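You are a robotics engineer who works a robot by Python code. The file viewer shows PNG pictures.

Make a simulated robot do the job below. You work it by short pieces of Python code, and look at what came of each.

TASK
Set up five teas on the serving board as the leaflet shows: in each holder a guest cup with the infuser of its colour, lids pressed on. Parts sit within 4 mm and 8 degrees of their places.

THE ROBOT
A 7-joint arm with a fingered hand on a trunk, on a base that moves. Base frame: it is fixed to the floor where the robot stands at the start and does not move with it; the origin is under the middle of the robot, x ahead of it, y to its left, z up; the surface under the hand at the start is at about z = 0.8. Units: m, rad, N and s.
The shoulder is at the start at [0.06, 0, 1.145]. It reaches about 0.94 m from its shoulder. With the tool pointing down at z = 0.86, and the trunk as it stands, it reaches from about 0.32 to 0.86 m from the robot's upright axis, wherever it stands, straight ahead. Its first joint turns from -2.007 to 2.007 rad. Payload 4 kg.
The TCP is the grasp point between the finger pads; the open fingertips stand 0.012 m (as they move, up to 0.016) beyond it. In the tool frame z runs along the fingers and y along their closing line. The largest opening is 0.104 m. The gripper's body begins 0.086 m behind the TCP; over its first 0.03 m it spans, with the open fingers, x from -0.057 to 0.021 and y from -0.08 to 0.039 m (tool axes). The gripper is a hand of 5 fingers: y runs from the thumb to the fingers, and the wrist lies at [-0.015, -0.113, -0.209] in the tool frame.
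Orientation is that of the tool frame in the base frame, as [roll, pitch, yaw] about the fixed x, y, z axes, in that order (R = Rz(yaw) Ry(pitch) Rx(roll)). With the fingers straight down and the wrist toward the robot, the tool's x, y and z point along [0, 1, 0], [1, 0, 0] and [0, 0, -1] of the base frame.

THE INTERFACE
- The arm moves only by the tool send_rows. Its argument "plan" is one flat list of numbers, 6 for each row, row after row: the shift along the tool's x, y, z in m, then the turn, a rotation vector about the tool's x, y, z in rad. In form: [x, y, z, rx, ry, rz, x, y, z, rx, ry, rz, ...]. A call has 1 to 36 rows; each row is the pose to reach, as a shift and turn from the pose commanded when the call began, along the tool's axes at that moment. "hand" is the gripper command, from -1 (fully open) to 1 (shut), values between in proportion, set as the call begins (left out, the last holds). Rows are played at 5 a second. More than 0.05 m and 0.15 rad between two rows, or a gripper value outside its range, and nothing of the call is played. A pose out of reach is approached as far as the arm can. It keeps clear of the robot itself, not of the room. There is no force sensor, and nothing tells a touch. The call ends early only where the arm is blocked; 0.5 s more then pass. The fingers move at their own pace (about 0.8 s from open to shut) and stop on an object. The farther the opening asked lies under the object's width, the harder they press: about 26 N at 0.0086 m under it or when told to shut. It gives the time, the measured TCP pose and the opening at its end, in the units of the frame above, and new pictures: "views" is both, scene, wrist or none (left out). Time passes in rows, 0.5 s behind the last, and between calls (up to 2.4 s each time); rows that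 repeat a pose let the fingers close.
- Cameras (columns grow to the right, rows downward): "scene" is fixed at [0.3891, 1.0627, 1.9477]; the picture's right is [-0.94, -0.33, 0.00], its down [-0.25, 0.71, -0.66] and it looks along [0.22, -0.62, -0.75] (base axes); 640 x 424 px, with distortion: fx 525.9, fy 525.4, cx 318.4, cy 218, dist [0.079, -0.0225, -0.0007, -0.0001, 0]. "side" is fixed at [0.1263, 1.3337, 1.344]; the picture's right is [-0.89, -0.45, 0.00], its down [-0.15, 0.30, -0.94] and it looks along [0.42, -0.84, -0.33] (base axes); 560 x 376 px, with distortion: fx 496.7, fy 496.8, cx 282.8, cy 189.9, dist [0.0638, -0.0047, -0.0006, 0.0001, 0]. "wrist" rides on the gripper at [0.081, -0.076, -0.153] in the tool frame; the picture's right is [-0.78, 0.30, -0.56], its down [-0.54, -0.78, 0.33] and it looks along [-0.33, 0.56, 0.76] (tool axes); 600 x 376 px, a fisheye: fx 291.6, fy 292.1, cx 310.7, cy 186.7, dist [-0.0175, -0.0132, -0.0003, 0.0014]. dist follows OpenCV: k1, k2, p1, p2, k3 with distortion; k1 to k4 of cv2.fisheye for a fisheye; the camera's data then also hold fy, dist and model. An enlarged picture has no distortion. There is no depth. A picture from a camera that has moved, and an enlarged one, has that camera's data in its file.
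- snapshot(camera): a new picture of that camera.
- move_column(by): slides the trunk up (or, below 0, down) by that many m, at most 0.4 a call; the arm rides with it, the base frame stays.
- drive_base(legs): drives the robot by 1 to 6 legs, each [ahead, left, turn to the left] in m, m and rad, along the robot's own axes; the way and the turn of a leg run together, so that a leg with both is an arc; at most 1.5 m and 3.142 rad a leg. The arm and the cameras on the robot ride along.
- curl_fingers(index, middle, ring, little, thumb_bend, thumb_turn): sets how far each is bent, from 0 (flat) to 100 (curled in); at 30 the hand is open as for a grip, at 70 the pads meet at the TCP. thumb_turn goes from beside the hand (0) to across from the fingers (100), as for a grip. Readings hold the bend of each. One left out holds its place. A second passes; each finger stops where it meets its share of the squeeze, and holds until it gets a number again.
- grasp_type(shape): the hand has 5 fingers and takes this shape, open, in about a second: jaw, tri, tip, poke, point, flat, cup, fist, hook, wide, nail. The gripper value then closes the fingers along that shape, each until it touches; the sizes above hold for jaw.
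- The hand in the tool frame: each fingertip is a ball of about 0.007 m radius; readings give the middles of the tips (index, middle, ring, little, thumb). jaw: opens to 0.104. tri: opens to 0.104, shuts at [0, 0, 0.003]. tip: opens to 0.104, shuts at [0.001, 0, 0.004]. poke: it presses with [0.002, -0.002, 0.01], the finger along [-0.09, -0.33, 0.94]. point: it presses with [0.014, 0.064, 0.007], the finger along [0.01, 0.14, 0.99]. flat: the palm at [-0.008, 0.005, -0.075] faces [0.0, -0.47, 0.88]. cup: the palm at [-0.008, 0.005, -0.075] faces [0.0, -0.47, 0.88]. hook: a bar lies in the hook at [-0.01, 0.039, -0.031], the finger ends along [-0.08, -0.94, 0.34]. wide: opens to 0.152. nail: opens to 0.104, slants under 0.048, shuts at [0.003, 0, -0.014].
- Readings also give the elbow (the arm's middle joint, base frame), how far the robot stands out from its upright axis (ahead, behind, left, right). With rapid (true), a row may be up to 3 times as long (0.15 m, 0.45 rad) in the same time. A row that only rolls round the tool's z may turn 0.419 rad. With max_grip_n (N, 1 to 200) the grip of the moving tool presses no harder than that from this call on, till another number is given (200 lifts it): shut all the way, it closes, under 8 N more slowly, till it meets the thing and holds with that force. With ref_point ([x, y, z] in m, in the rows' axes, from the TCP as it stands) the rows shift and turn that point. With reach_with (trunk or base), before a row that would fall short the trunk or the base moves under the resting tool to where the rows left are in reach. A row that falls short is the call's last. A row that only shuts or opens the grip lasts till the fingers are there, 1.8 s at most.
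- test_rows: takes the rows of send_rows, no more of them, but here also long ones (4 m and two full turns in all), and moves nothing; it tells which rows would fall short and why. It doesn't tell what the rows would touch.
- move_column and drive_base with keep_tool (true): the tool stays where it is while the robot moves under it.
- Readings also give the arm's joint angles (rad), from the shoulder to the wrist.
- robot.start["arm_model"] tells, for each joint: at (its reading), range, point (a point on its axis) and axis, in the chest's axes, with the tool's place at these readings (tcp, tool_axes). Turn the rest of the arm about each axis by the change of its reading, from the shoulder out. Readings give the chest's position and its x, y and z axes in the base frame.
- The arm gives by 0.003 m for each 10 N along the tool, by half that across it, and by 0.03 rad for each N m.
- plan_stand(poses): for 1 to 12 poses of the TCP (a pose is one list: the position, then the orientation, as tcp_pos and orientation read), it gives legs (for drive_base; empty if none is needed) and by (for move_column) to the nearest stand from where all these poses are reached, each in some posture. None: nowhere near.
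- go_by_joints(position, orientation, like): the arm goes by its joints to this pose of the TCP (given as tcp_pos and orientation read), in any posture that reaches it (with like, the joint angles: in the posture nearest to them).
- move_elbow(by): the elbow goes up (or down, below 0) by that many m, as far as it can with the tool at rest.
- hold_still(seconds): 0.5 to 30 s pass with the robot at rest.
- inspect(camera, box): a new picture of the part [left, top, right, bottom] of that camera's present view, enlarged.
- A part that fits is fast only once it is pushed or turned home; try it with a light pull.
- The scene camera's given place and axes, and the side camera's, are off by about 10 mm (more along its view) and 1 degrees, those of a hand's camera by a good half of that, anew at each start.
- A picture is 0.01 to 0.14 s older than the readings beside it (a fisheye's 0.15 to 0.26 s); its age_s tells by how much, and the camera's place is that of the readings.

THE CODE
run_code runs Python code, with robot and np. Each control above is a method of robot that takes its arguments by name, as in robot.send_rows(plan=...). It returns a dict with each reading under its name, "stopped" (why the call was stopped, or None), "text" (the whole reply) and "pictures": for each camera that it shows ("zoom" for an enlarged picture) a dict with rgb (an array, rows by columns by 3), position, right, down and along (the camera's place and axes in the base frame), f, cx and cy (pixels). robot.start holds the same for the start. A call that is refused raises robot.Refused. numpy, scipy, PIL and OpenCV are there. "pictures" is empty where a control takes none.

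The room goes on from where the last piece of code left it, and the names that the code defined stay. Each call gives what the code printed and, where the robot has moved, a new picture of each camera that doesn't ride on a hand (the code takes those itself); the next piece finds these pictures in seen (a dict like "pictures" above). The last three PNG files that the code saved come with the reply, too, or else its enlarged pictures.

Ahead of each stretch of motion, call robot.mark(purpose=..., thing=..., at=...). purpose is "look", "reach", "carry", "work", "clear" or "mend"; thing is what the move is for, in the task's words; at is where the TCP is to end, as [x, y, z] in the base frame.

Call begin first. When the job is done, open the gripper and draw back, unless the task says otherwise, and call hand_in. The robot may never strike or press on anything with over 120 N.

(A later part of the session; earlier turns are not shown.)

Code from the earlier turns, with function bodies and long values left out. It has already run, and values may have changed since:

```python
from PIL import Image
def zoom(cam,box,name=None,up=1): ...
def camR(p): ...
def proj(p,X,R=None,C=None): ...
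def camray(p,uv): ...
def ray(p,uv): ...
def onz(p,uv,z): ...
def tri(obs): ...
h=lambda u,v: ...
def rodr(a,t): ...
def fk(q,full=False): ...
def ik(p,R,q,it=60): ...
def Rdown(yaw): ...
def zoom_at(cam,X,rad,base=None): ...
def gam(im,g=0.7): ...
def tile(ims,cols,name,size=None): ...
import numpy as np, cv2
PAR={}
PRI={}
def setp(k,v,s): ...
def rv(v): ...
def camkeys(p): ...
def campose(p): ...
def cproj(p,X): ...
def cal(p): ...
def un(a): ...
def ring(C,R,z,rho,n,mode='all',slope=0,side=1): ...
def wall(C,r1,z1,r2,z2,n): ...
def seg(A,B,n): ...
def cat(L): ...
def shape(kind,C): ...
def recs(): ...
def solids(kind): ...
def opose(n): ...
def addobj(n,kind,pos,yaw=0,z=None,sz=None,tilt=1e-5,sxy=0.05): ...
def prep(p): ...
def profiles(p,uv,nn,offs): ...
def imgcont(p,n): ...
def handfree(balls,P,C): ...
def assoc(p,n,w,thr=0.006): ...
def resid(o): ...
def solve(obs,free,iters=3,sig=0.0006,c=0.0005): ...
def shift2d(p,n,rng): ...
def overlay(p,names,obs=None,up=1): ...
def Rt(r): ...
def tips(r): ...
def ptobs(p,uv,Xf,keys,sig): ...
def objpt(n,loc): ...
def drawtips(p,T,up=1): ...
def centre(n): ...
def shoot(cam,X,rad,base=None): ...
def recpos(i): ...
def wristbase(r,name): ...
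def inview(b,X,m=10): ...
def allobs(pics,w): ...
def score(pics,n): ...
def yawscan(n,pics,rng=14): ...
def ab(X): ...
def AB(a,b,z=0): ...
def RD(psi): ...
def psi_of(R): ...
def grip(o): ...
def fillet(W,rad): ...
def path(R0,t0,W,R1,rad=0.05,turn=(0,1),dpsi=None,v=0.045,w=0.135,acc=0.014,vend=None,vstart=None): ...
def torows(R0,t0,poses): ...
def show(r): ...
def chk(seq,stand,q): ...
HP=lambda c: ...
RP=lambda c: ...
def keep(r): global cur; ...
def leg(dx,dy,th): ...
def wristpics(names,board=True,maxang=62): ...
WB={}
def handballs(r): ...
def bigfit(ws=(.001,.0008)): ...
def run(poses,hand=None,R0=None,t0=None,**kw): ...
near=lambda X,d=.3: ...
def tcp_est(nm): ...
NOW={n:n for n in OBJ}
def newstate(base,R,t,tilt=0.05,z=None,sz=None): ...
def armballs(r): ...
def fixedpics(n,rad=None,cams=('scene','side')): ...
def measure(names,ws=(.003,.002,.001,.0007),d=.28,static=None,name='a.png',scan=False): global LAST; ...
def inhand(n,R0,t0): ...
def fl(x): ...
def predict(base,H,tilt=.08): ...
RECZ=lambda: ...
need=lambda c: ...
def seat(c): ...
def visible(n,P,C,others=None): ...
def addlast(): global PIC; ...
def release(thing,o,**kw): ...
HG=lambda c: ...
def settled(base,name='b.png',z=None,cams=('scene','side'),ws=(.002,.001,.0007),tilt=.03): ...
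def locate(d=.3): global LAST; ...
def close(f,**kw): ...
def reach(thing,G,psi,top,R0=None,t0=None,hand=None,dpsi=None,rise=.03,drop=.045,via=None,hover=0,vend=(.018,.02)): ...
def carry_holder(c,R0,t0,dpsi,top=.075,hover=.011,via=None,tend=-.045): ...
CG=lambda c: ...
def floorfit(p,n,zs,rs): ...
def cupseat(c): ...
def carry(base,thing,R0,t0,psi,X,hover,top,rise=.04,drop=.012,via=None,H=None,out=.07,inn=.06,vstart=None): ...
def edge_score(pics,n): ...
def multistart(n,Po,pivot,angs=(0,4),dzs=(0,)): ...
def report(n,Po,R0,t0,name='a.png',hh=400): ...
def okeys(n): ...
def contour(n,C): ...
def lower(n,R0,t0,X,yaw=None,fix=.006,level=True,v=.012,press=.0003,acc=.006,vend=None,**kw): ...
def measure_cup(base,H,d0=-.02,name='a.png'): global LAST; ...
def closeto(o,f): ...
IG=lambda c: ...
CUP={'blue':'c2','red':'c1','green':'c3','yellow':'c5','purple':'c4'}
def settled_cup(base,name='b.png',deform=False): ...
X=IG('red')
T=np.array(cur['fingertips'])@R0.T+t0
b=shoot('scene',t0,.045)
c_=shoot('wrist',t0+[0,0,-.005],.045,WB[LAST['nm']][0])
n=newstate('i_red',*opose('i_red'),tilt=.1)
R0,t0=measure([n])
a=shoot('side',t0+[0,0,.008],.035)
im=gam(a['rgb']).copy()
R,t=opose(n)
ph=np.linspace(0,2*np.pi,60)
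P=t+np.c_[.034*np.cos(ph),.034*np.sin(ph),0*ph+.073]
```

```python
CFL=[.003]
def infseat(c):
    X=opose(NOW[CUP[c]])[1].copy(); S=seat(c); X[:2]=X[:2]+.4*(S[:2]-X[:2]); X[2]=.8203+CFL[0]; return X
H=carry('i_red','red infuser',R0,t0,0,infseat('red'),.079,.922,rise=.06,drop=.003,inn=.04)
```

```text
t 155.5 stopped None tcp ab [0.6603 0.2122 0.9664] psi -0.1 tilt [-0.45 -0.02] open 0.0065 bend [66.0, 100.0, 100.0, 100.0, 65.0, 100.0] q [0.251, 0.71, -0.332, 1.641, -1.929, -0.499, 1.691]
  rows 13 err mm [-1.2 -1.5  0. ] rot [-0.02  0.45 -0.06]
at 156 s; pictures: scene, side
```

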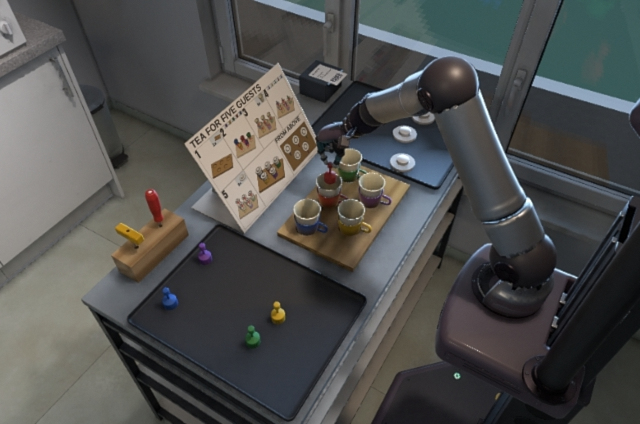

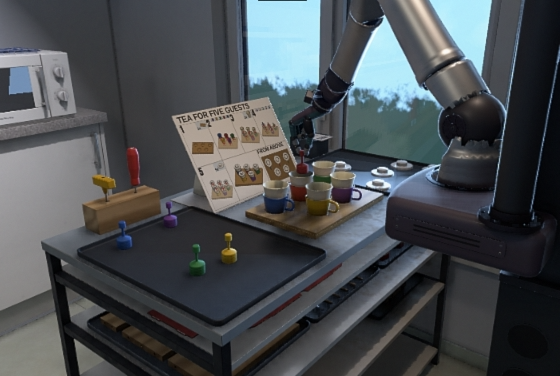

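```python
n=predict('i_red',H,tilt=.15); R0,t0=measure([n],ws=(.005,.003,.002,.001,.0007)); print('target',ab(infseat('red')),cur['opening'],[cur['fingertips'][i] for i in (0,4)])
```

```text
w38 pose corr [-0.0013 -0.0003 -0.0001  0.0014  0.0002 -0.0021] tcp est-read mm [-0.7  0.1 -0.7]
i_red@50 ab [0.6565 0.2123 0.9013] yaw 346.9 axis ab deg [0.7 0.5] in tool mm [ 0.3 -2.5 64.4] sd [0.16 0.27 0.19] [('wr', 43, 43, 0.07), ('sc', 54, 59, 0.17), ('si', 55, 61, 0.12)]
target [[0.6591 0.2141 0.8233]] 0.0065 [[0.0009, 0.01, 0.0052], [0.0003, -0.0147, 0.0031]]
at 156 s; pictures: a.png
```

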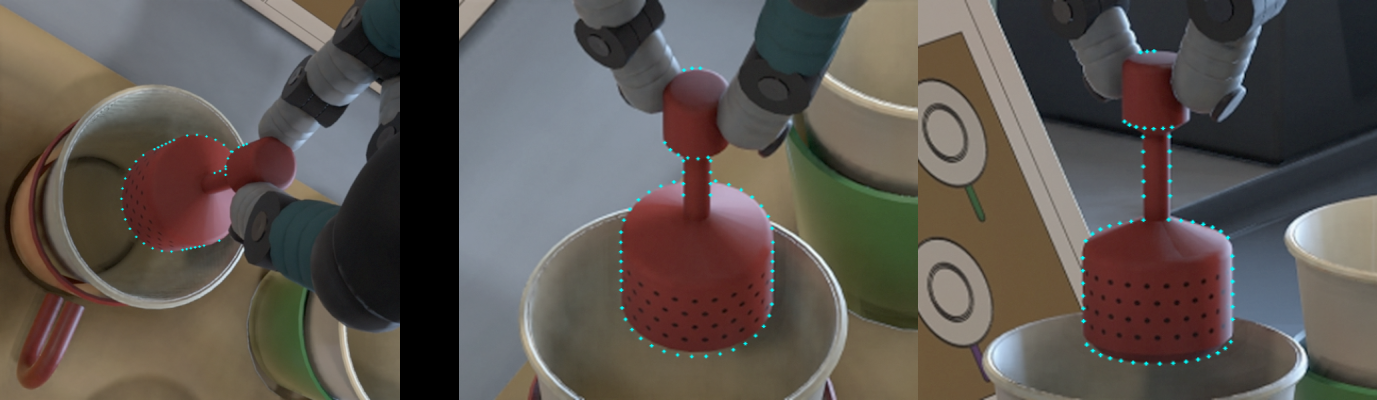

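```python
H=inhand(n,R0,t0); lower(n,R0,t0,infseat('red'),fix=.02,v=.02,vend=(.005,.006),press=0)
```

```text
t 157.5 stopped None tcp ab [0.6639 0.2153 0.8892] psi -0.5 tilt [0.54 0.41] open 0.0067 bend [66.0, 100.0, 100.0, 100.0, 65.0, 100.0] q [0.361, 0.862, -0.176, 1.637, -1.625, -0.393, 1.34]
  rows 8 err mm [2.9 1.3 1.4] rot [ 0.07 -0.21 -0.66]
at 158 s; pictures: scene, side
```

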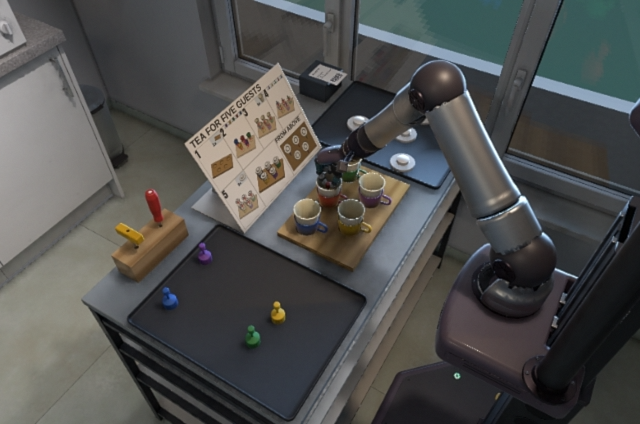

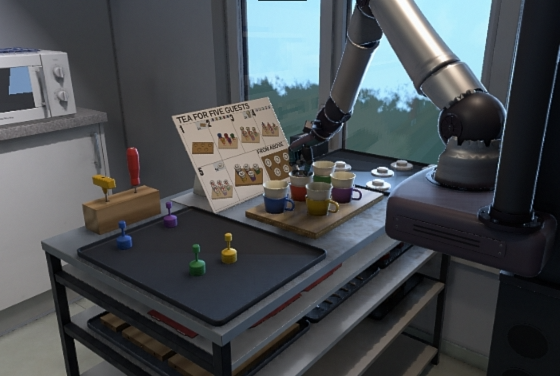

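```python
def measure_in(c,H,name='a.png',tilt=.01):
    n=predict('i_'+c,H,tilt=tilt); PRI[n]=(PAR[n].copy(),PRI[n][1]); cup=NOW[CUP[c]]
    t=Rt(cur)[1]; st=sorted([m for m in near(t,.28) if m!=n and not(m.startswith('i_') and '@' in m)],key=lambda m:np.linalg.norm(opose(m)[1]-t))[:8]
    nm,Ps=wristpics(st); PRI[nm]=(np.zeros(6),np.array([.0012]*3+[.0025]*3)); wb=WB[nm][0]
    for w in (.003,.0015,.001):
        O=allobs(Ps,w)
        if O: solve(O,[nm],2,c=w/3)
    X=opose(n)[1]+[0,0,.055]; Po=[shoot('wrist',X,.05,wb),shoot('scene',X,.045),shoot('side',X+[0,0,.015],.045)]
    for p in Po: p['objs']=[n]; p['hand']=None
    B=armballs(cur); T=tips(cur)[[0,4]]; B[np.min(np.linalg.norm(B[:,None,:3]-T[None],axis=2),axis=1)<.012,3]=.0078
    for p in Po: p['hand']=B[:len(handballs(cur))] if p['cam']=='wrist' else B
    for w in (.003,.002,.001,.0007):
        O=allobs(Po,w)
        if O: s=solve(O,[n],2,c=w/3)
    R0,t0=tcp_est(nm); print(nm,'est-read',((t0-t)*1e3).round(1),'sd',(s[n][:3]*1e3).round(2),'pred from tcp',ab(t0+R0@H[1])[0])
    for p in Po: p['objs']=[n,cup]
    report(n,Po,R0,t0,name)
    global LAST; LAST=dict(nm=nm,Ps=Ps,Po=Po); return n,R0,t0
n,R0,t0=measure_in('red',H); print('target',ab(infseat('red')))
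```

```text
w39 est-read [-0.9 -0.4  0.1] sd [0.34 0.56 0.36] pred from tcp [0.661  0.2157 0.8248]
i_red@51 ab [0.6611 0.2156 0.8243] axis ab deg [-0.2 -0.3] in tool mm [ 0.2 -2.4 64.9] [('wr', 24, 24, 0.07), ('wr', 51, 52, 0.12), ('sc', 14, 14, 0.07), ('sc', 44, 45, 0.22), ('si', 6, 6, 0.06), ('si', 49, 50, 0.1)]
target [[0.6591 0.2141 0.8233]]
at 158 s; pictures: a.png
```

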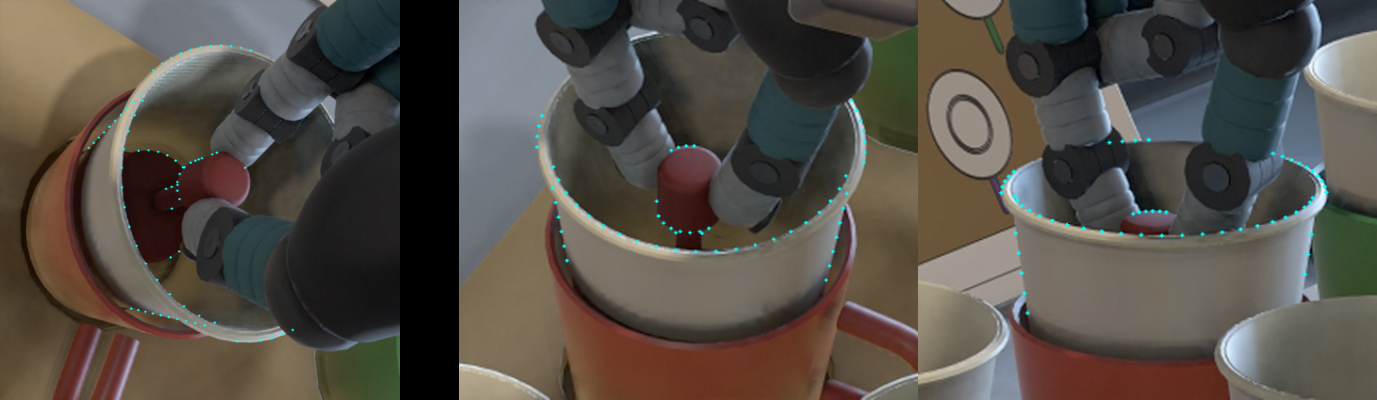

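```python
def nudge(n,R0,t0,X,press=.0005):
    d=X-opose(n)[1]; d[2]-=press; run([(R0,t0+[d[0],d[1],d[2]*.2]),(R0,t0+d)],R0=R0,t0=t0); return R0,t0+d
H=inhand(n,R0,t0); R0,t0=nudge(n,R0,t0,infseat('red'))
release('red infuser',.017); print([cur['fingertips'][i] for i in (0,4)])
```

```text
t 158.1 stopped None tcp ab [0.6616 0.2137 0.8875] psi -0.5 tilt [0.67 0.5 ] open 0.0069 bend [66.0, 100.0, 100.0, 100.0, 65.0, 100.0] q [0.365, 0.86, -0.175, 1.642, -1.618, -0.394, 1.33]
  rows 2 err mm [ 0.7  0.3 -0.2] rot [-0.01 -0.13 -0.24]
t 159.6 stopped None tcp ab [0.6607 0.2138 0.8872] psi -0.5 tilt [0.56 0.52] open 0.017 bend [63.0, 95.0, 96.0, 97.0, 64.0, 100.0] q [0.367, 0.862, -0.173, 1.642, -1.614, -0.393, 1.325]
[[0.0006, 0.016, 0.0039], [-0.0002, -0.0172, 0.0024]]
at 160 s; pictures: scene, side
```

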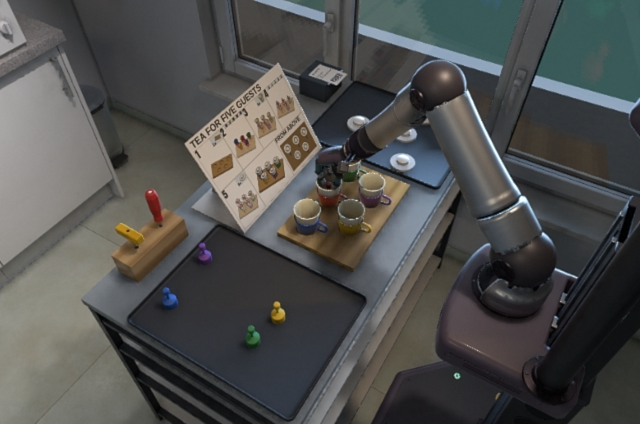

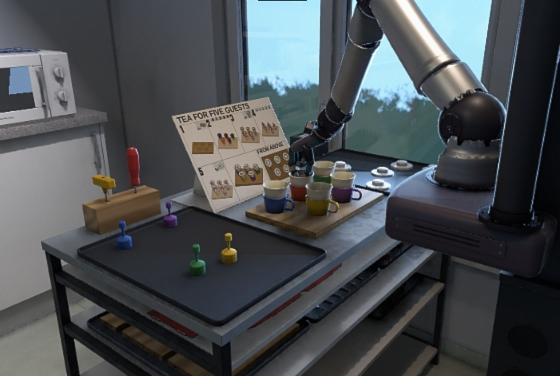

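```python
n,R0,t0=measure_in('red',H); print('target',ab(infseat('red')))
```

```text
w40 est-read [-0.1  0.3 -0.4] sd [0.33 0.53 0.28] pred from tcp [0.6586 0.215  0.8218]
i_red@52 ab [0.6595 0.2158 0.8245] axis ab deg [-0.  -0.4] in tool mm [ 1.1 -1.5 62.3] [('wr', 34, 34, 0.07), ('wr', 49, 49, 0.14), ('sc', 30, 30, 0.09), ('sc', 43, 44, 0.1), ('si', 11, 11, 0.05), ('si', 49, 49, 0.08)]
target [[0.6591 0.2141 0.8233]]
at 160 s; pictures: a.png
```

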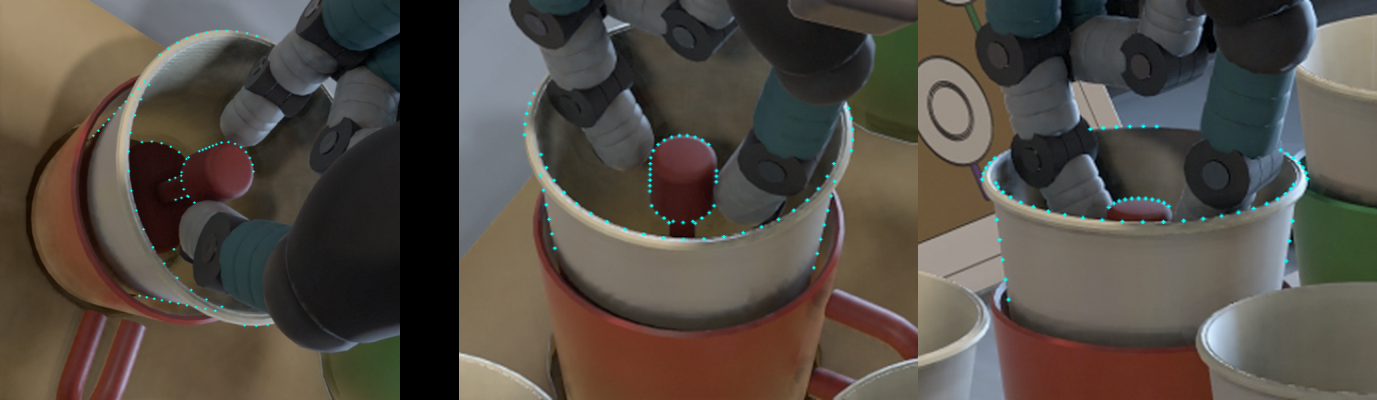

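```python
CFL[0]=.0042
def IGT(c,psi): return IG(c)+[0,0,.0008]+RD(psi)[:,1]*.0015
def reach_inf(c,psi,R0,t0,via=None):
    G=IGT(c,psi); robot.mark(purpose='reach',thing=c+' infuser',at=fl(G)); t1=G+[0,0,.02]; top=.945
    W=[[t0[0],t0[1],top]]+(via or [])+[[t1[0],t1[1],top],t1]
    ps=path(R0,t0,W,RD(psi),rad=[(.027,.06)]+[(.08,.08)]*len(via or [])+[(.08,.045)],turn=(.035,-.01),vstart=(.009,.012))
    tx=robot.test_rows(plan=torows(R0,t0,ps))['text'].split('\n')[0]; assert tx.startswith('every row'),tx
    run(ps,R0=R0,t0=t0)
reach_inf('yellow',15,R0,t0)
```

```text
t 163.8 stopped None tcp ab [0.5742 0.608  0.8887] psi 14.8 tilt [ 0.1  -0.11] open 0.017 bend [63.0, 93.0, 95.0, 96.0, 64.0, 100.0] q [-0.784, 0.749, -0.466, 2.014, -0.604, -0.251, 0.918]
  rows 15 err mm [ 1.1 -0.9 -2.7] rot [-0.11 -0.1  -0.22]
at 164 s; pictures: scene, side
```

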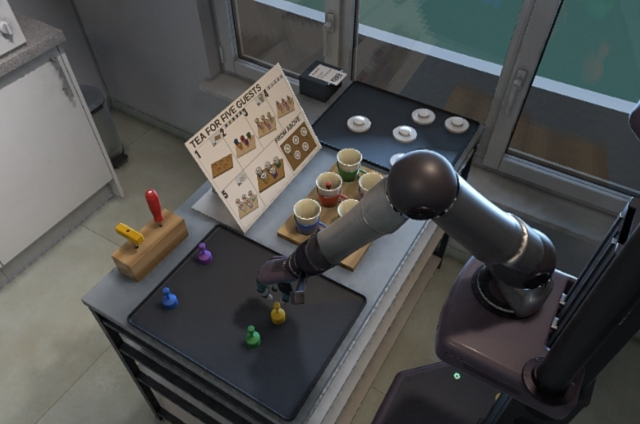

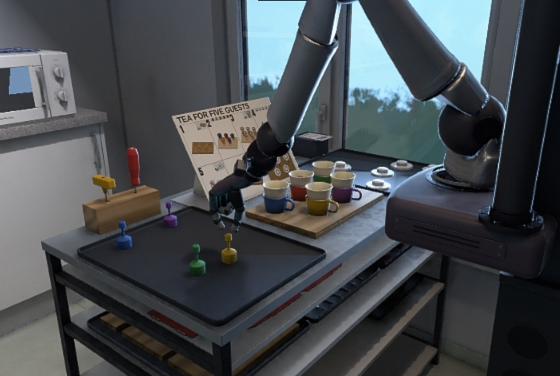

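```python
def locate(d=.3):
    t=Rt(cur)[1]; st=sorted([m for m in near(t,d) if not(m.startswith('i_') and '@' in m)],key=lambda n:np.linalg.norm(opose(n)[1]-t))[:8]
    nm,Ps=wristpics(st); PRI[nm]=(np.zeros(6),np.array([.0012]*3+[.0025]*3))
    for w in (.004,.002,.001): O=allobs(Ps,w); s=solve(O,[nm],2,c=w/3)
    R0,t0=tcp_est(nm); print(nm,'tcp est',ab(t0)[0],'est-read mm',((t0-t)*1e3).round(1),[(o['n'],len(o['idx']),round(float(np.median(np.abs(resid(o))))*1e3,2)) for o in O])
    global LAST; LAST=dict(nm=nm,Ps=Ps,Po=[]); return R0,t0
def down_inf(c,psi):
    R0,t0=locate(); G=IGT(c,psi)
    run(path(R0,t0,[G+[0,0,.011],G],RD(psi),rad=.005,v=.009,acc=.005),hand=grip(.03),R0=R0,t0=t0)
def centring(c,psi):
    R0,t0=locate(); e=R0.T@(IGT(c,psi)-t0); print('off in tool mm',(e*1e3).round(1)); return R0,t0,e
down_inf('yellow',15); R0,t0,e=centring('yellow',15)
```

```text
w41 tcp est [0.5738 0.6068 0.8888] est-read mm [-0.6 -1.1  0.1] [('i_yellow', 62, 0.09), ('i_green', 78, 0.07), ('i_purple', 62, 0.09), ('i_blue', 86, 0.08)]
t 164.9 stopped None tcp ab [0.5726 0.6096 0.8719] psi 15.2 tilt [-0.03 -0.12] open 0.0278 bend [58.0, 93.0, 95.0, 96.0, 60.0, 100.0] q [-0.805, 0.805, -0.483, 2.007, -0.565, -0.293, 0.906]
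  rows 4 err mm [-0.1  1.   0.5] rot [-0.12  0.03  0.18]
w42 tcp est [0.5717 0.6091 0.8735] est-read mm [-1.  -0.3  1.6] [('i_yellow', 59, 0.06), ('i_green', 77, 0.07), ('i_purple', 64, 0.06), ('i_blue', 87, 0.07)]
off in tool mm [-0.8  1.   2.1]
at 165 s; pictures: scene, side, 719_zoom.png, 720_zoom.png, 721_zoom.png
```

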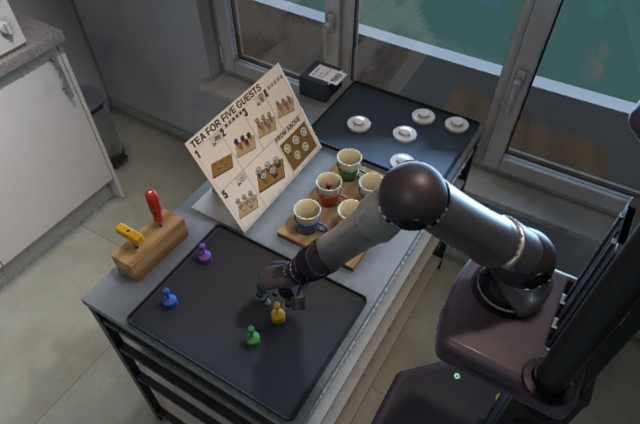

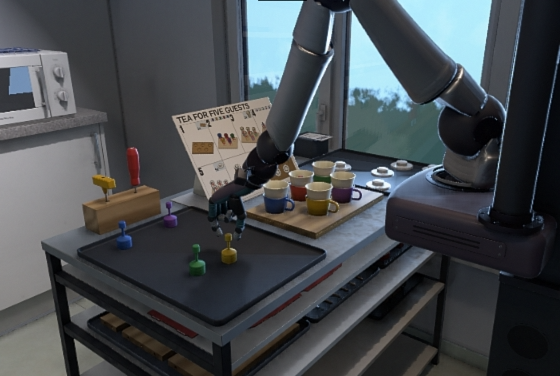

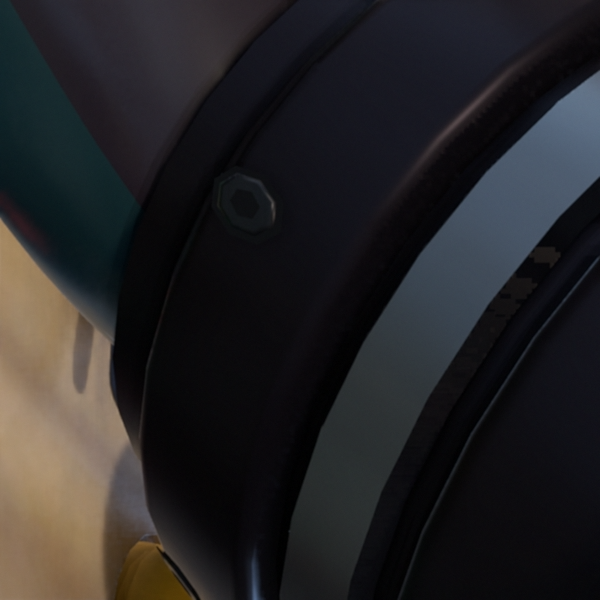

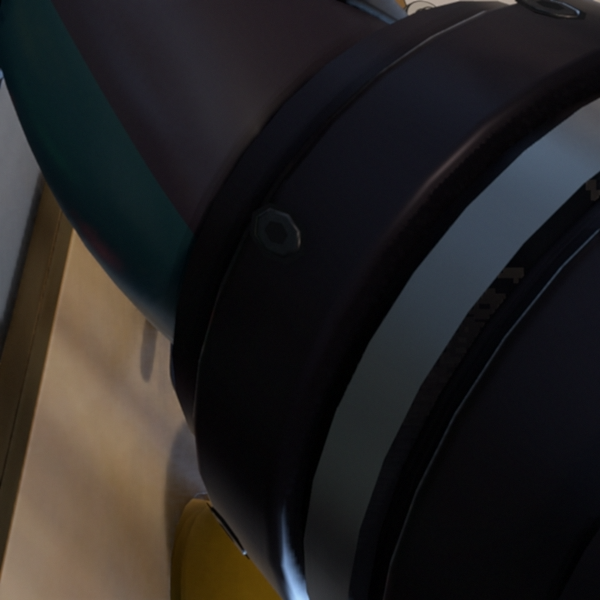

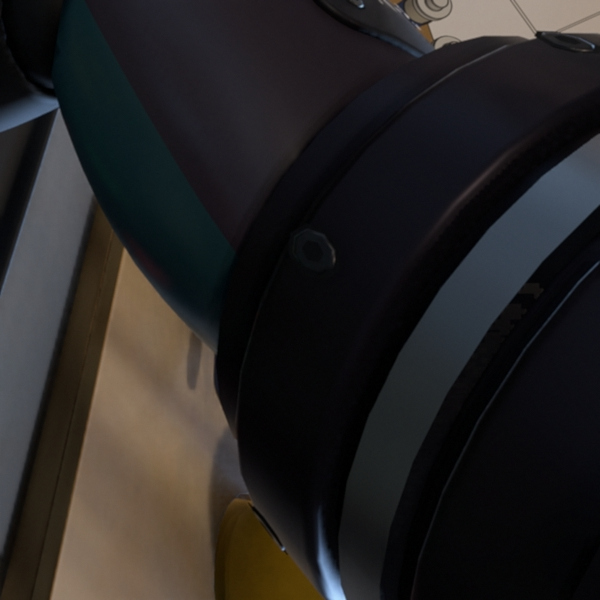

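```python
def blank(): Image.fromarray(np.zeros((8,8,3),np.uint8)).save('z.png')
def pinch(c,psi):
    R0,t0,e=centring(c,psi); assert np.abs(e).max()<.003
    d=np.where(np.abs(e)>.0008,e,0)
    r=keep(robot.send_rows(plan=[*fl(d),0,0,0]*(1 if not d.any() else 4),hand=1,max_grip_n=5)); assert .004<r['opening']<.014
    t0=t0+R0@d; X=opose(NOW['i_'+c])[1]; H=(R0.T,R0.T@(X-t0)); H[1][1]=-.0022; print('  in tool',H[1]*1e3); return R0,t0,H
R0,t0,H=pinch('yellow',15)
H=carry('i_yellow','yellow infuser',R0,t0,0,infseat('yellow'),.078,.922,rise=.06,drop=.003,inn=.04,H=H); blank()
```

```text
w43 tcp est [0.5717 0.6091 0.8735] est-read mm [-1.  -0.3  1.6] [('i_yellow', 59, 0.08), ('i_green', 78, 0.06), ('i_purple', 64, 0.06), ('i_blue', 87, 0.07)]
off in tool mm [-0.8  1.   2.1]
t 166.3 stopped None tcp ab [0.5737 0.6103 0.8699] psi 15.2 tilt [-0.03 -0.12] open 0.0103 bend [64.0, 95.0, 98.0, 99.0, 66.0, 100.0] q [-0.806, 0.815, -0.483, 2.002, -0.559, -0.298, 0.904]
  in tool [-0.5843 -2.2    64.8228]
t 170.2 stopped None tcp ab [0.5559 0.274  0.9645] psi -0.2 tilt [-0.22  0.22] open 0.0092 bend [64.0, 99.0, 100.0, 100.0, 67.0, 100.0] q [1.108, 0.579, 0.752, 2.072, -0.937, 0.079, 0.368]
  rows 13 err mm [-2.  -0.5 -2.8] rot [ 0.22  0.22 -0.17]
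at 170 s; pictures: scene, side, z.png
```

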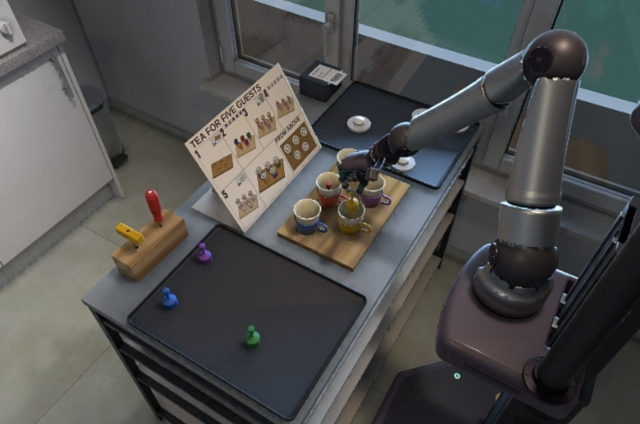

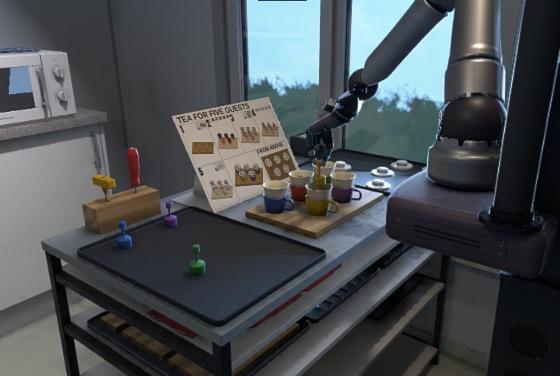

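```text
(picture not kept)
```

```python
n=predict('i_yellow',H,tilt=.15); R0,t0=measure([n],ws=(.005,.003,.002,.001,.0007)); print('target',ab(infseat('yellow')),cur['opening'],[cur['fingertips'][i] for i in (0,4)])
```

```text
w44 pose corr [ 0.0002  0.0004  0.0011 -0.0002 -0.0005 -0.001 ] tcp est-read mm [-0.4 -1.6  0.1]
i_yellow@53 ab [0.5544 0.2712 0.9017] yaw 356.5 axis ab deg [2.7 1. ] in tool mm [-1.3 -1.4 62.9] sd [0.17 0.25 0.2 ] [('wr', 39, 39, 0.14), ('sc', 52, 54, 0.11), ('si', 56, 59, 0.19)]
target [[0.5555 0.2743 0.8245]] 0.0092 [[0.0003, 0.0127, 0.0045], [0.0008, -0.0118, 0.0035]]
at 170 s; pictures: a.png
```

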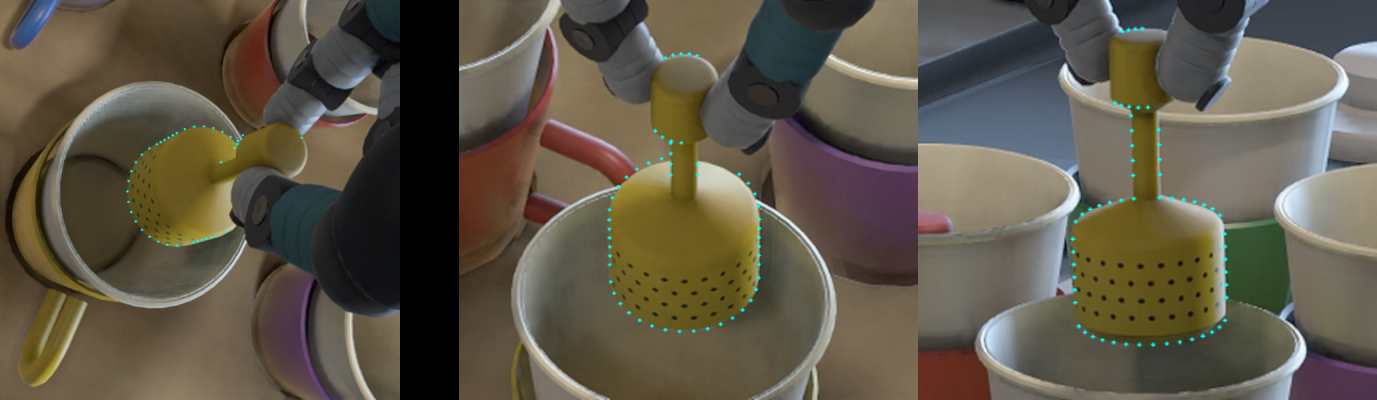

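```python
H=inhand(n,R0,t0); lower(n,R0,t0,infseat('yellow'),fix=.02,v=.02,vend=(.006,.004),press=-.003)
n,R0,t0=measure_in('yellow',H); print('target',ab(infseat('yellow')))
```

```text
t 172.2 stopped None tcp ab [0.5551 0.2774 0.8899] psi -0.2 tilt [2.91 0.54] open 0.0092 bend [64.0, 99.0, 100.0, 100.0, 67.0, 100.0] q [0.698, 0.686, 0.241, 2.098, -0.737, -0.307, 0.236]
  rows 8 err mm [ 1.7  2.7 -0.6] rot [-0.03 -0.13 -0.19]
w45 est-read [0.1 0.6 1.7] sd [0.34 0.54 0.36] pred from tcp [0.5569 0.2778 0.8287]
i_yellow@54 ab [0.5571 0.2772 0.8272] axis ab deg [-0.3 -0. ] in tool mm [-2.1 -1.2 64.4] [('wr', 21, 22, 0.18), ('wr', 44, 44, 0.12), ('sc', 21, 25, 0.16), ('sc', 38, 39, 0.08), ('si', 7, 7, 0.07), ('si', 51, 51, 0.07)]
target [[0.5555 0.2743 0.8245]]
at 172 s; pictures: scene, side, a.png
```

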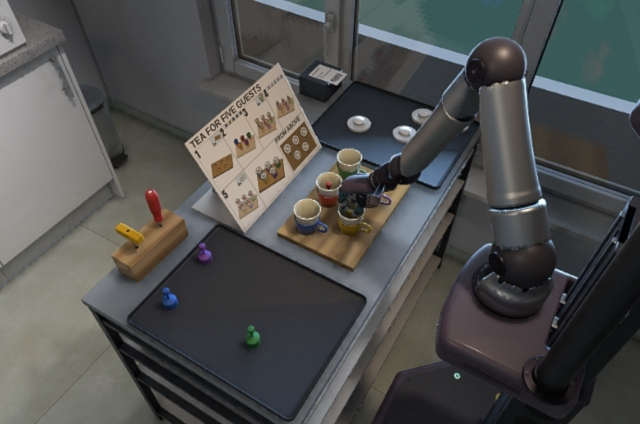

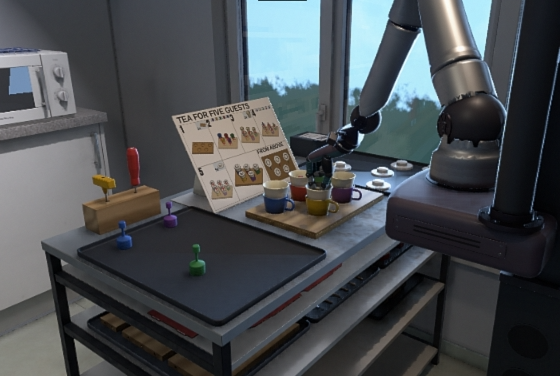

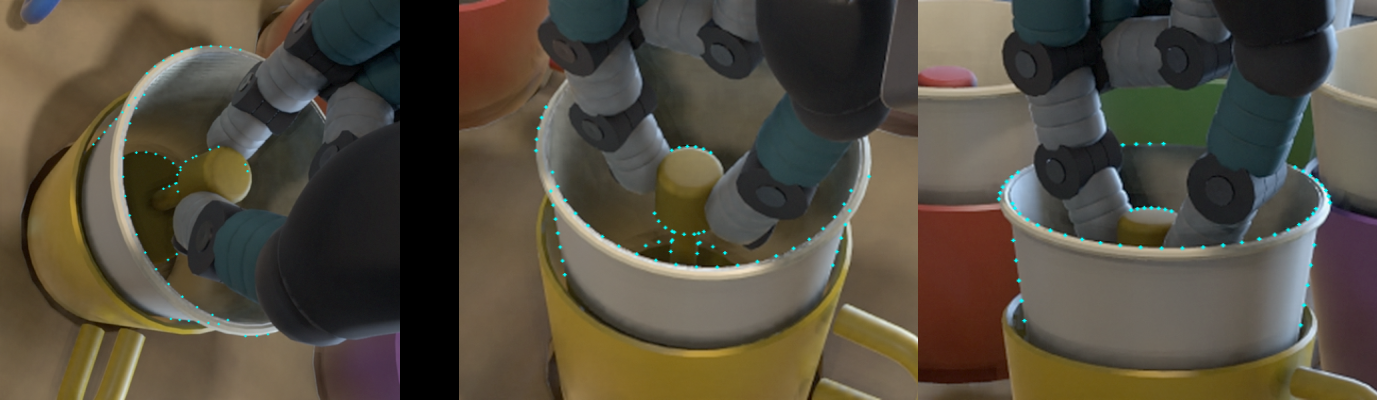

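```python
def nudge(n,R0,t0,X,press=0):
    d=X-opose(n)[1]; d[2]-=press; run([(R0,t0+[d[0],d[1],0]),(R0,t0+[d[0],d[1],d[2]*.5]),(R0,t0+d)],R0=R0,t0=t0); return R0,t0+d
H=inhand(n,R0,t0); R0,t0=nudge(n,R0,t0,infseat('yellow'))
n,R0,t0=measure_in('yellow',H); print('target',ab(infseat('yellow')))
```

```text
t 173.0 stopped None tcp ab [0.5547 0.2739 0.8881] psi -0.2 tilt [3.14 0.55] open 0.0086 bend [64.0, 99.0, 100.0, 100.0, 67.0, 100.0] q [0.705, 0.693, 0.237, 2.096, -0.744, -0.312, 0.234]
  rows 3 err mm [ 0.9 -1.5 -0.8] rot [ 0.1  -0.14 -0.12]
w46 est-read [0.2 1.6 0.9] sd [0.36 0.53 0.35] pred from tcp [0.5566 0.2747 0.8245]
i_yellow@55 ab [0.5565 0.2751 0.8253] axis ab deg [-0.7 -0.4] in tool mm [-1.6 -1.2 63.7] [('wr', 23, 23, 0.11), ('wr', 45, 45, 0.16), ('sc', 23, 24, 0.17), ('sc', 41, 41, 0.08), ('si', 8, 8, 0.04), ('si', 51, 52, 0.05)]
target [[0.5555 0.2743 0.8245]]
at 173 s; pictures: scene, side, a.png
```

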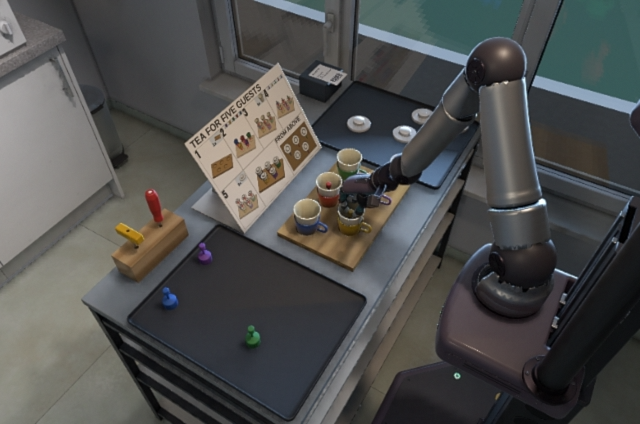

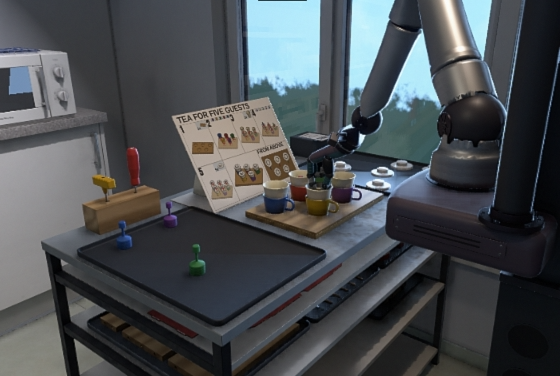

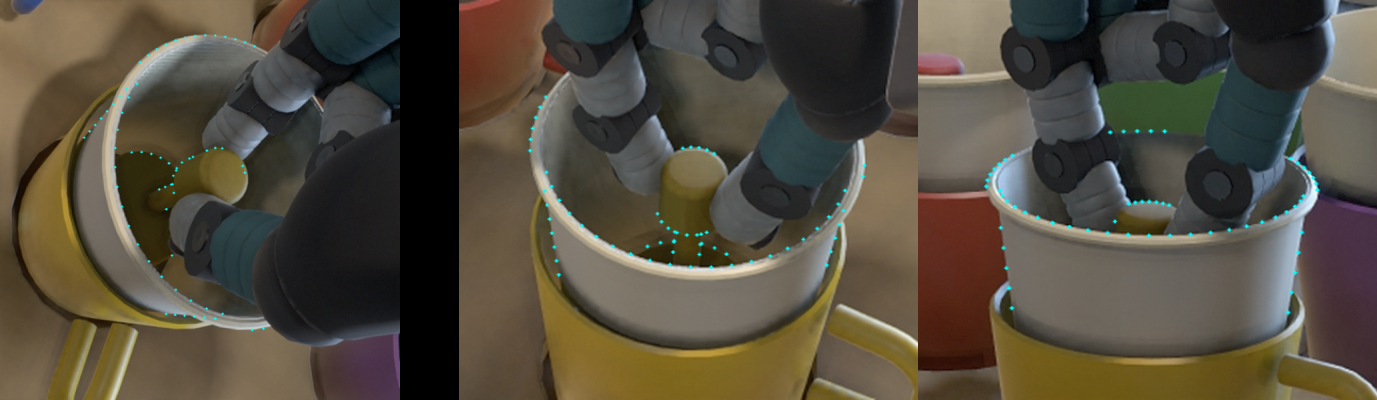

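```python
H=inhand(n,R0,t0); release('yellow infuser',.018)
n,R0,t0=measure_in('yellow',H); print('target',ab(infseat('yellow')))
```

```text
t 174.4 stopped None tcp ab [0.5546 0.274  0.888 ] psi -0.2 tilt [3.12 0.44] open 0.0171 bend [62.0, 95.0, 96.0, 98.0, 63.0, 100.0] q [0.703, 0.693, 0.237, 2.096, -0.742, -0.312, 0.232]
w47 est-read [ 0.2  1.6 -0.3] sd [0.34 0.44 0.28] pred from tcp [0.5564 0.2752 0.824 ]
i_yellow@56 ab [0.5558 0.2751 0.8245] axis ab deg [-0.3 -0.4] in tool mm [-1.7 -1.8 63.2] [('wr', 35, 35, 0.13), ('wr', 42, 42, 0.11), ('sc', 36, 37, 0.07), ('sc', 38, 40, 0.1), ('si', 12, 12, 0.02), ('si', 50, 50, 0.05)]
target [[0.5555 0.2743 0.8245]]
at 174 s; pictures: scene, side, a.png
```

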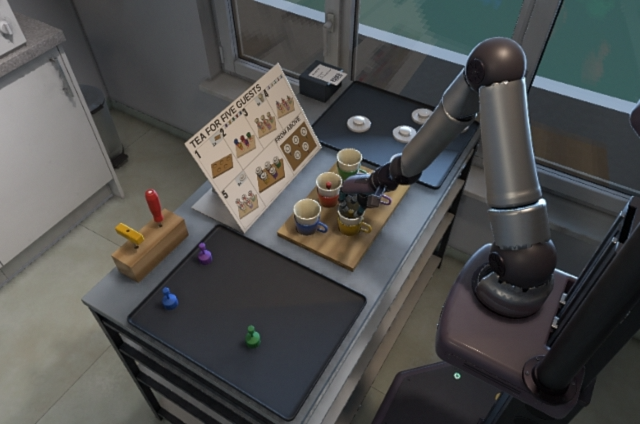

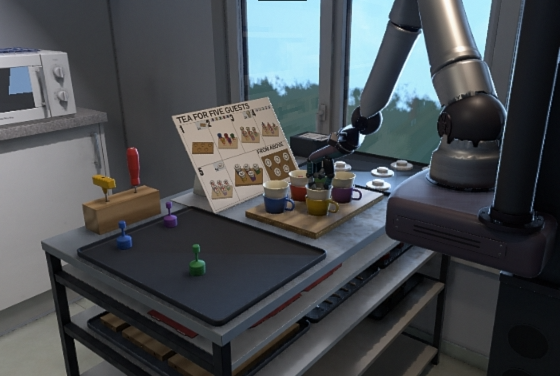

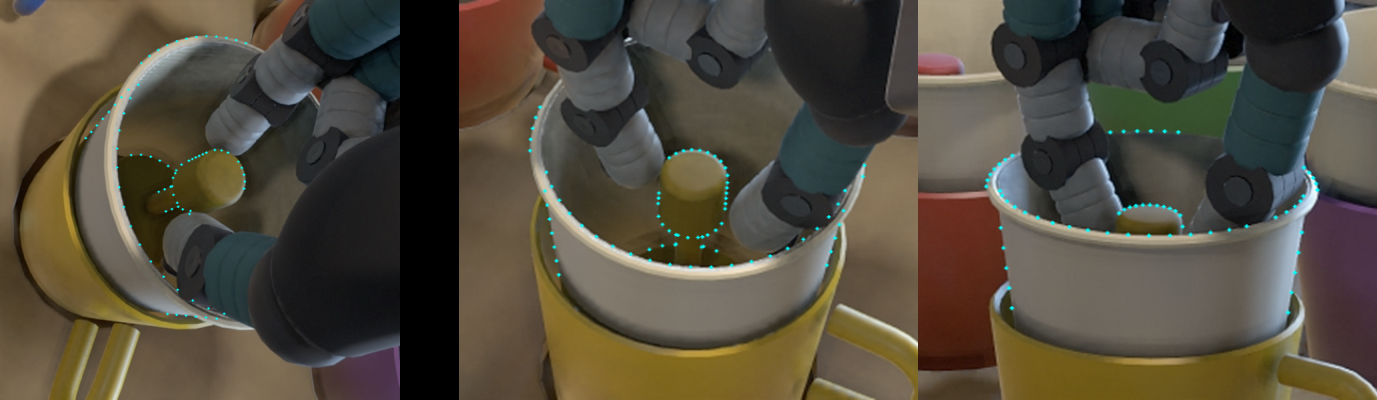

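```python
reach_inf('blue',18,R0,t0); down_inf('blue',18); R0,t0,e=centring('blue',18); blank()
```

```text
t 178.7 stopped None tcp ab [0.8233 0.7128 0.8929] psi 18.0 tilt [-0.06  0.22] open 0.0167 bend [62.0, 93.0, 95.0, 96.0, 63.0, 100.0] q [-0.272, 1.239, 0.276, 0.819, -0.524, 0.485, 0.358]
  rows 18 err mm [-0.   1.1  1.5] rot [0.22 0.06 0.05]
w48 tcp est [0.8223 0.7116 0.8938] est-read mm [-1.2 -1.   0.9] [('i_blue', 61, 0.13), ('i_purple', 85, 0.09)]
t 180.8 stopped None tcp ab [0.8243 0.7108 0.8701] psi 18.0 tilt [-0.06 -0.29] open 0.0275 bend [58.0, 93.0, 95.0, 96.0, 59.0, 100.0] q [-0.279, 1.281, 0.257, 0.801, -0.529, 0.459, 0.365]
  rows 5 err mm [ 0.6 -1.1 -1.3] rot [-0.29  0.06 -0.01]
w49 tcp est [0.8232 0.7095 0.8696] est-read mm [-1.3 -1.1 -0.5] [('i_blue', 60, 0.09), ('i_purple', 65, 0.07)]
off in tool mm [ 2.1  1.  -1.8]
at 181 s; pictures: scene, side, z.png
```

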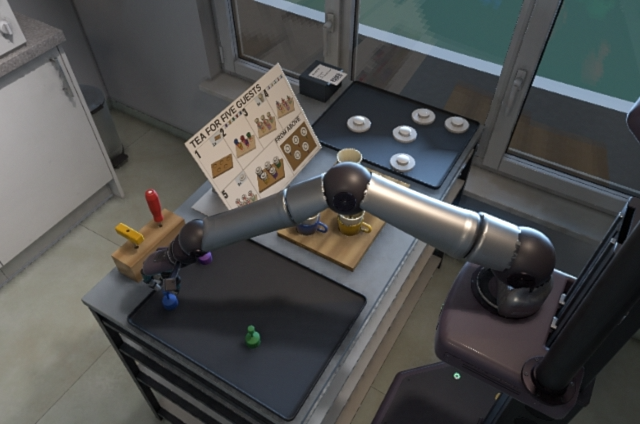

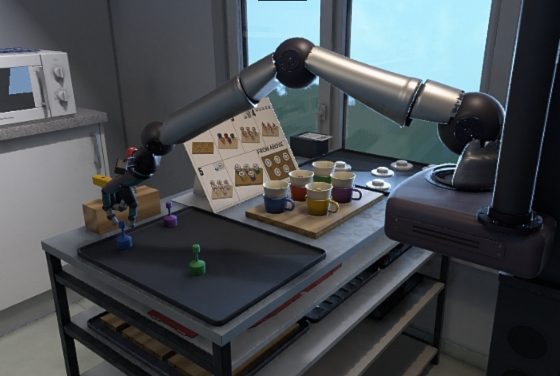

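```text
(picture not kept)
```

```python
def pinch(c,psi,R0,t0,e):
    assert np.abs(e).max()<.0045
    if abs(e[0])>.0012 or np.abs(e).max()>.002:
        d=e*.9; run([(R0,t0+R0@d)],R0=R0,t0=t0); t0=t0+R0@d
    r=close(5); assert .004<r['opening']<.014
    X=opose(NOW['i_'+c])[1]; H=(R0.T,R0.T@(X-t0)); print('  in tool',H[1]*1e3); H[1][1]=-.0018; return R0,t0,H
R0,t0,H=pinch('blue',18,R0,t0,e)
H=carry('i_blue','blue infuser',R0,t0,0,infseat('blue'),.078,.92,rise=.04,drop=.003,inn=.04,H=H)
n=predict('i_blue',H,tilt=.15); R0,t0=measure([n],ws=(.005,.003,.002,.001,.0007)); print('target',ab(infseat('blue')),cur['opening'],[cur['fingertips'][i] for i in (0,4)])
```

```text
t 181.4 stopped None tcp ab [0.8255 0.7125 0.8717] psi 18.0 tilt [-0.05 -0.41] open 0.0275 bend [58.0, 93.0, 95.0, 96.0, 59.0, 100.0] q [-0.283, 1.281, 0.257, 0.796, -0.527, 0.463, 0.365]
  rows 1 err mm [2.1 0.5 0.5] rot [-0.1  -0.21 -0.22]
t 182.8 stopped None tcp ab [0.8254 0.7126 0.872 ] psi 18.0 tilt [-0.05 -0.41] open 0.0063 bend [65.0, 96.0, 98.0, 99.0, 67.0, 100.0] q [-0.283, 1.281, 0.257, 0.796, -0.527, 0.464, 0.365]
  tips [[0.0027, 0.0123, 0.0044], [-0.0083, -0.0039, -0.052], [-0.0001, -0.0136, 0.0029]]
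  in tool [ 0.5276 -1.0746 64.6447]
t 186.9 stopped None tcp ab [0.658  0.3341 0.9662] psi 0.1 tilt [0.31 0.17] open 0.0075 bend [66.0, 100.0, 100.0, 100.0, 66.0, 100.0] q [0.555, 0.628, 0.396, 1.822, -0.464, 0.105, 0.15]
  rows 15 err mm [-1.2  0.9 -0.9] rot [ 0.17 -0.31  0.06]
w50 pose corr [ 0.0002  0.001   0.0005  0.0005 -0.0007 -0.0005] tcp est-read mm [-0.6  0.6 -1.4]
i_blue@57 ab [0.6554 0.3355 0.9004] yaw 353.9 axis ab deg [1.  0.1] in tool mm [ 0.7 -2.2 64.4] sd [0.17 0.26 0.21] [('wr', 45, 46, 0.07), ('sc', 52, 60, 0.12), ('si', 57, 61, 0.16)]
target [[0.6576 0.334  0.8245]] 0.0075 [[0.0012, 0.0105, 0.0039], [0.0001, -0.0131, 0.0034]]
at 187 s; pictures: scene, side, a.png
```

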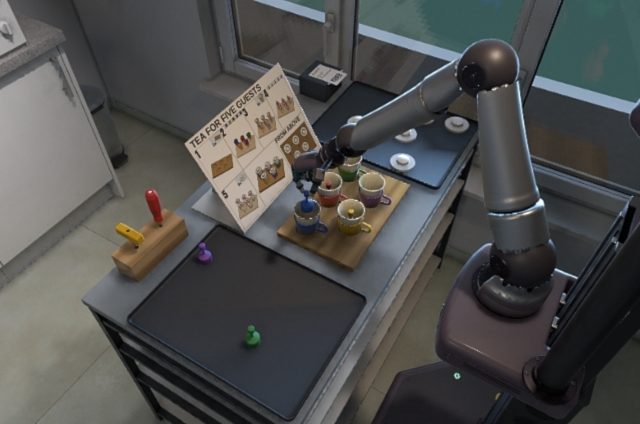

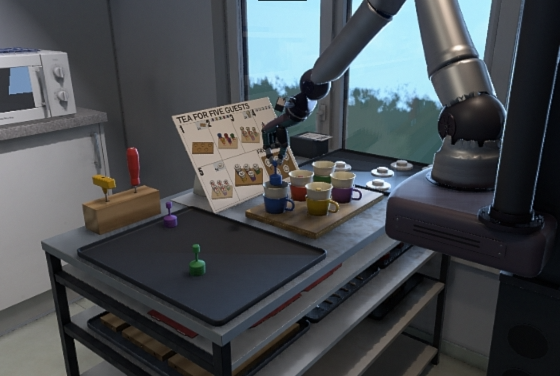

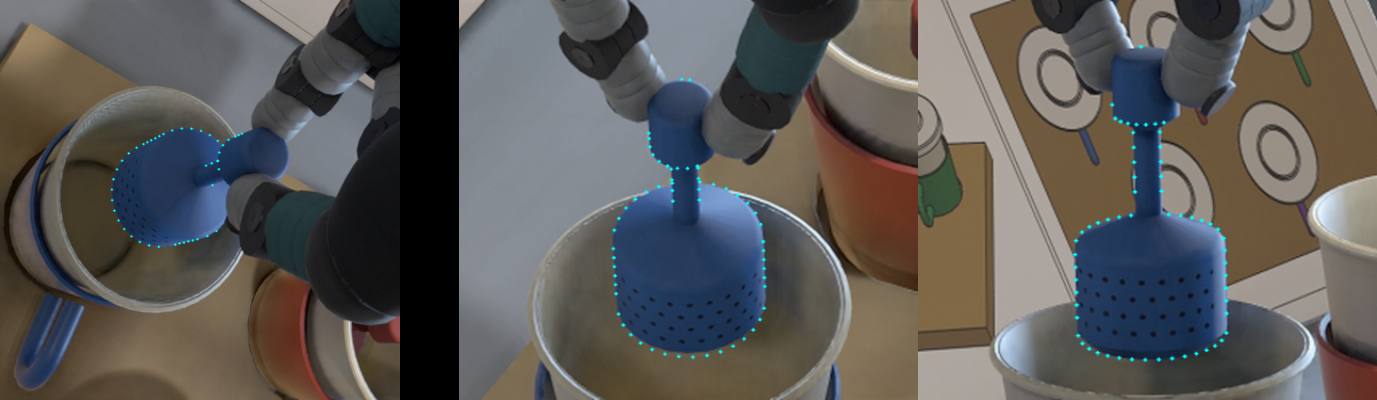

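```python
H=inhand(n,R0,t0); lower(n,R0,t0,infseat('blue'),fix=.02,v=.02,vend=(.006,.004),press=-.0025)
n,R0,t0=measure_in('blue',H); print('target',ab(infseat('blue')))
```

```text
t 188.7 stopped None tcp ab [0.6611 0.3338 0.8899] psi 0.2 tilt [1.45 0.05] open 0.0066 bend [66.0, 100.0, 100.0, 100.0, 67.0, 100.0] q [0.408, 0.787, 0.206, 1.817, -0.45, -0.105, 0.159]
  rows 7 err mm [ 3.   0.2 -1.6] rot [ 0.07 -0.    0.02]
w51 est-read [-0.9  0.4  1.2] sd [0.41 0.48 0.41] pred from tcp [0.6594 0.3349 0.8266]
i_blue@58 ab [0.6598 0.3359 0.8249] axis ab deg [-0.2 -0.4] in tool mm [ 1.7 -1.9 66.1] [('wr', 22, 26, 0.23), ('wr', 46, 47, 0.25), ('sc', 21, 22, 0.12), ('sc', 39, 40, 0.11), ('si', 6, 6, 0.06), ('si', 51, 51, 0.07)]
target [[0.6576 0.334  0.8245]]
at 189 s; pictures: scene, side, a.png
```

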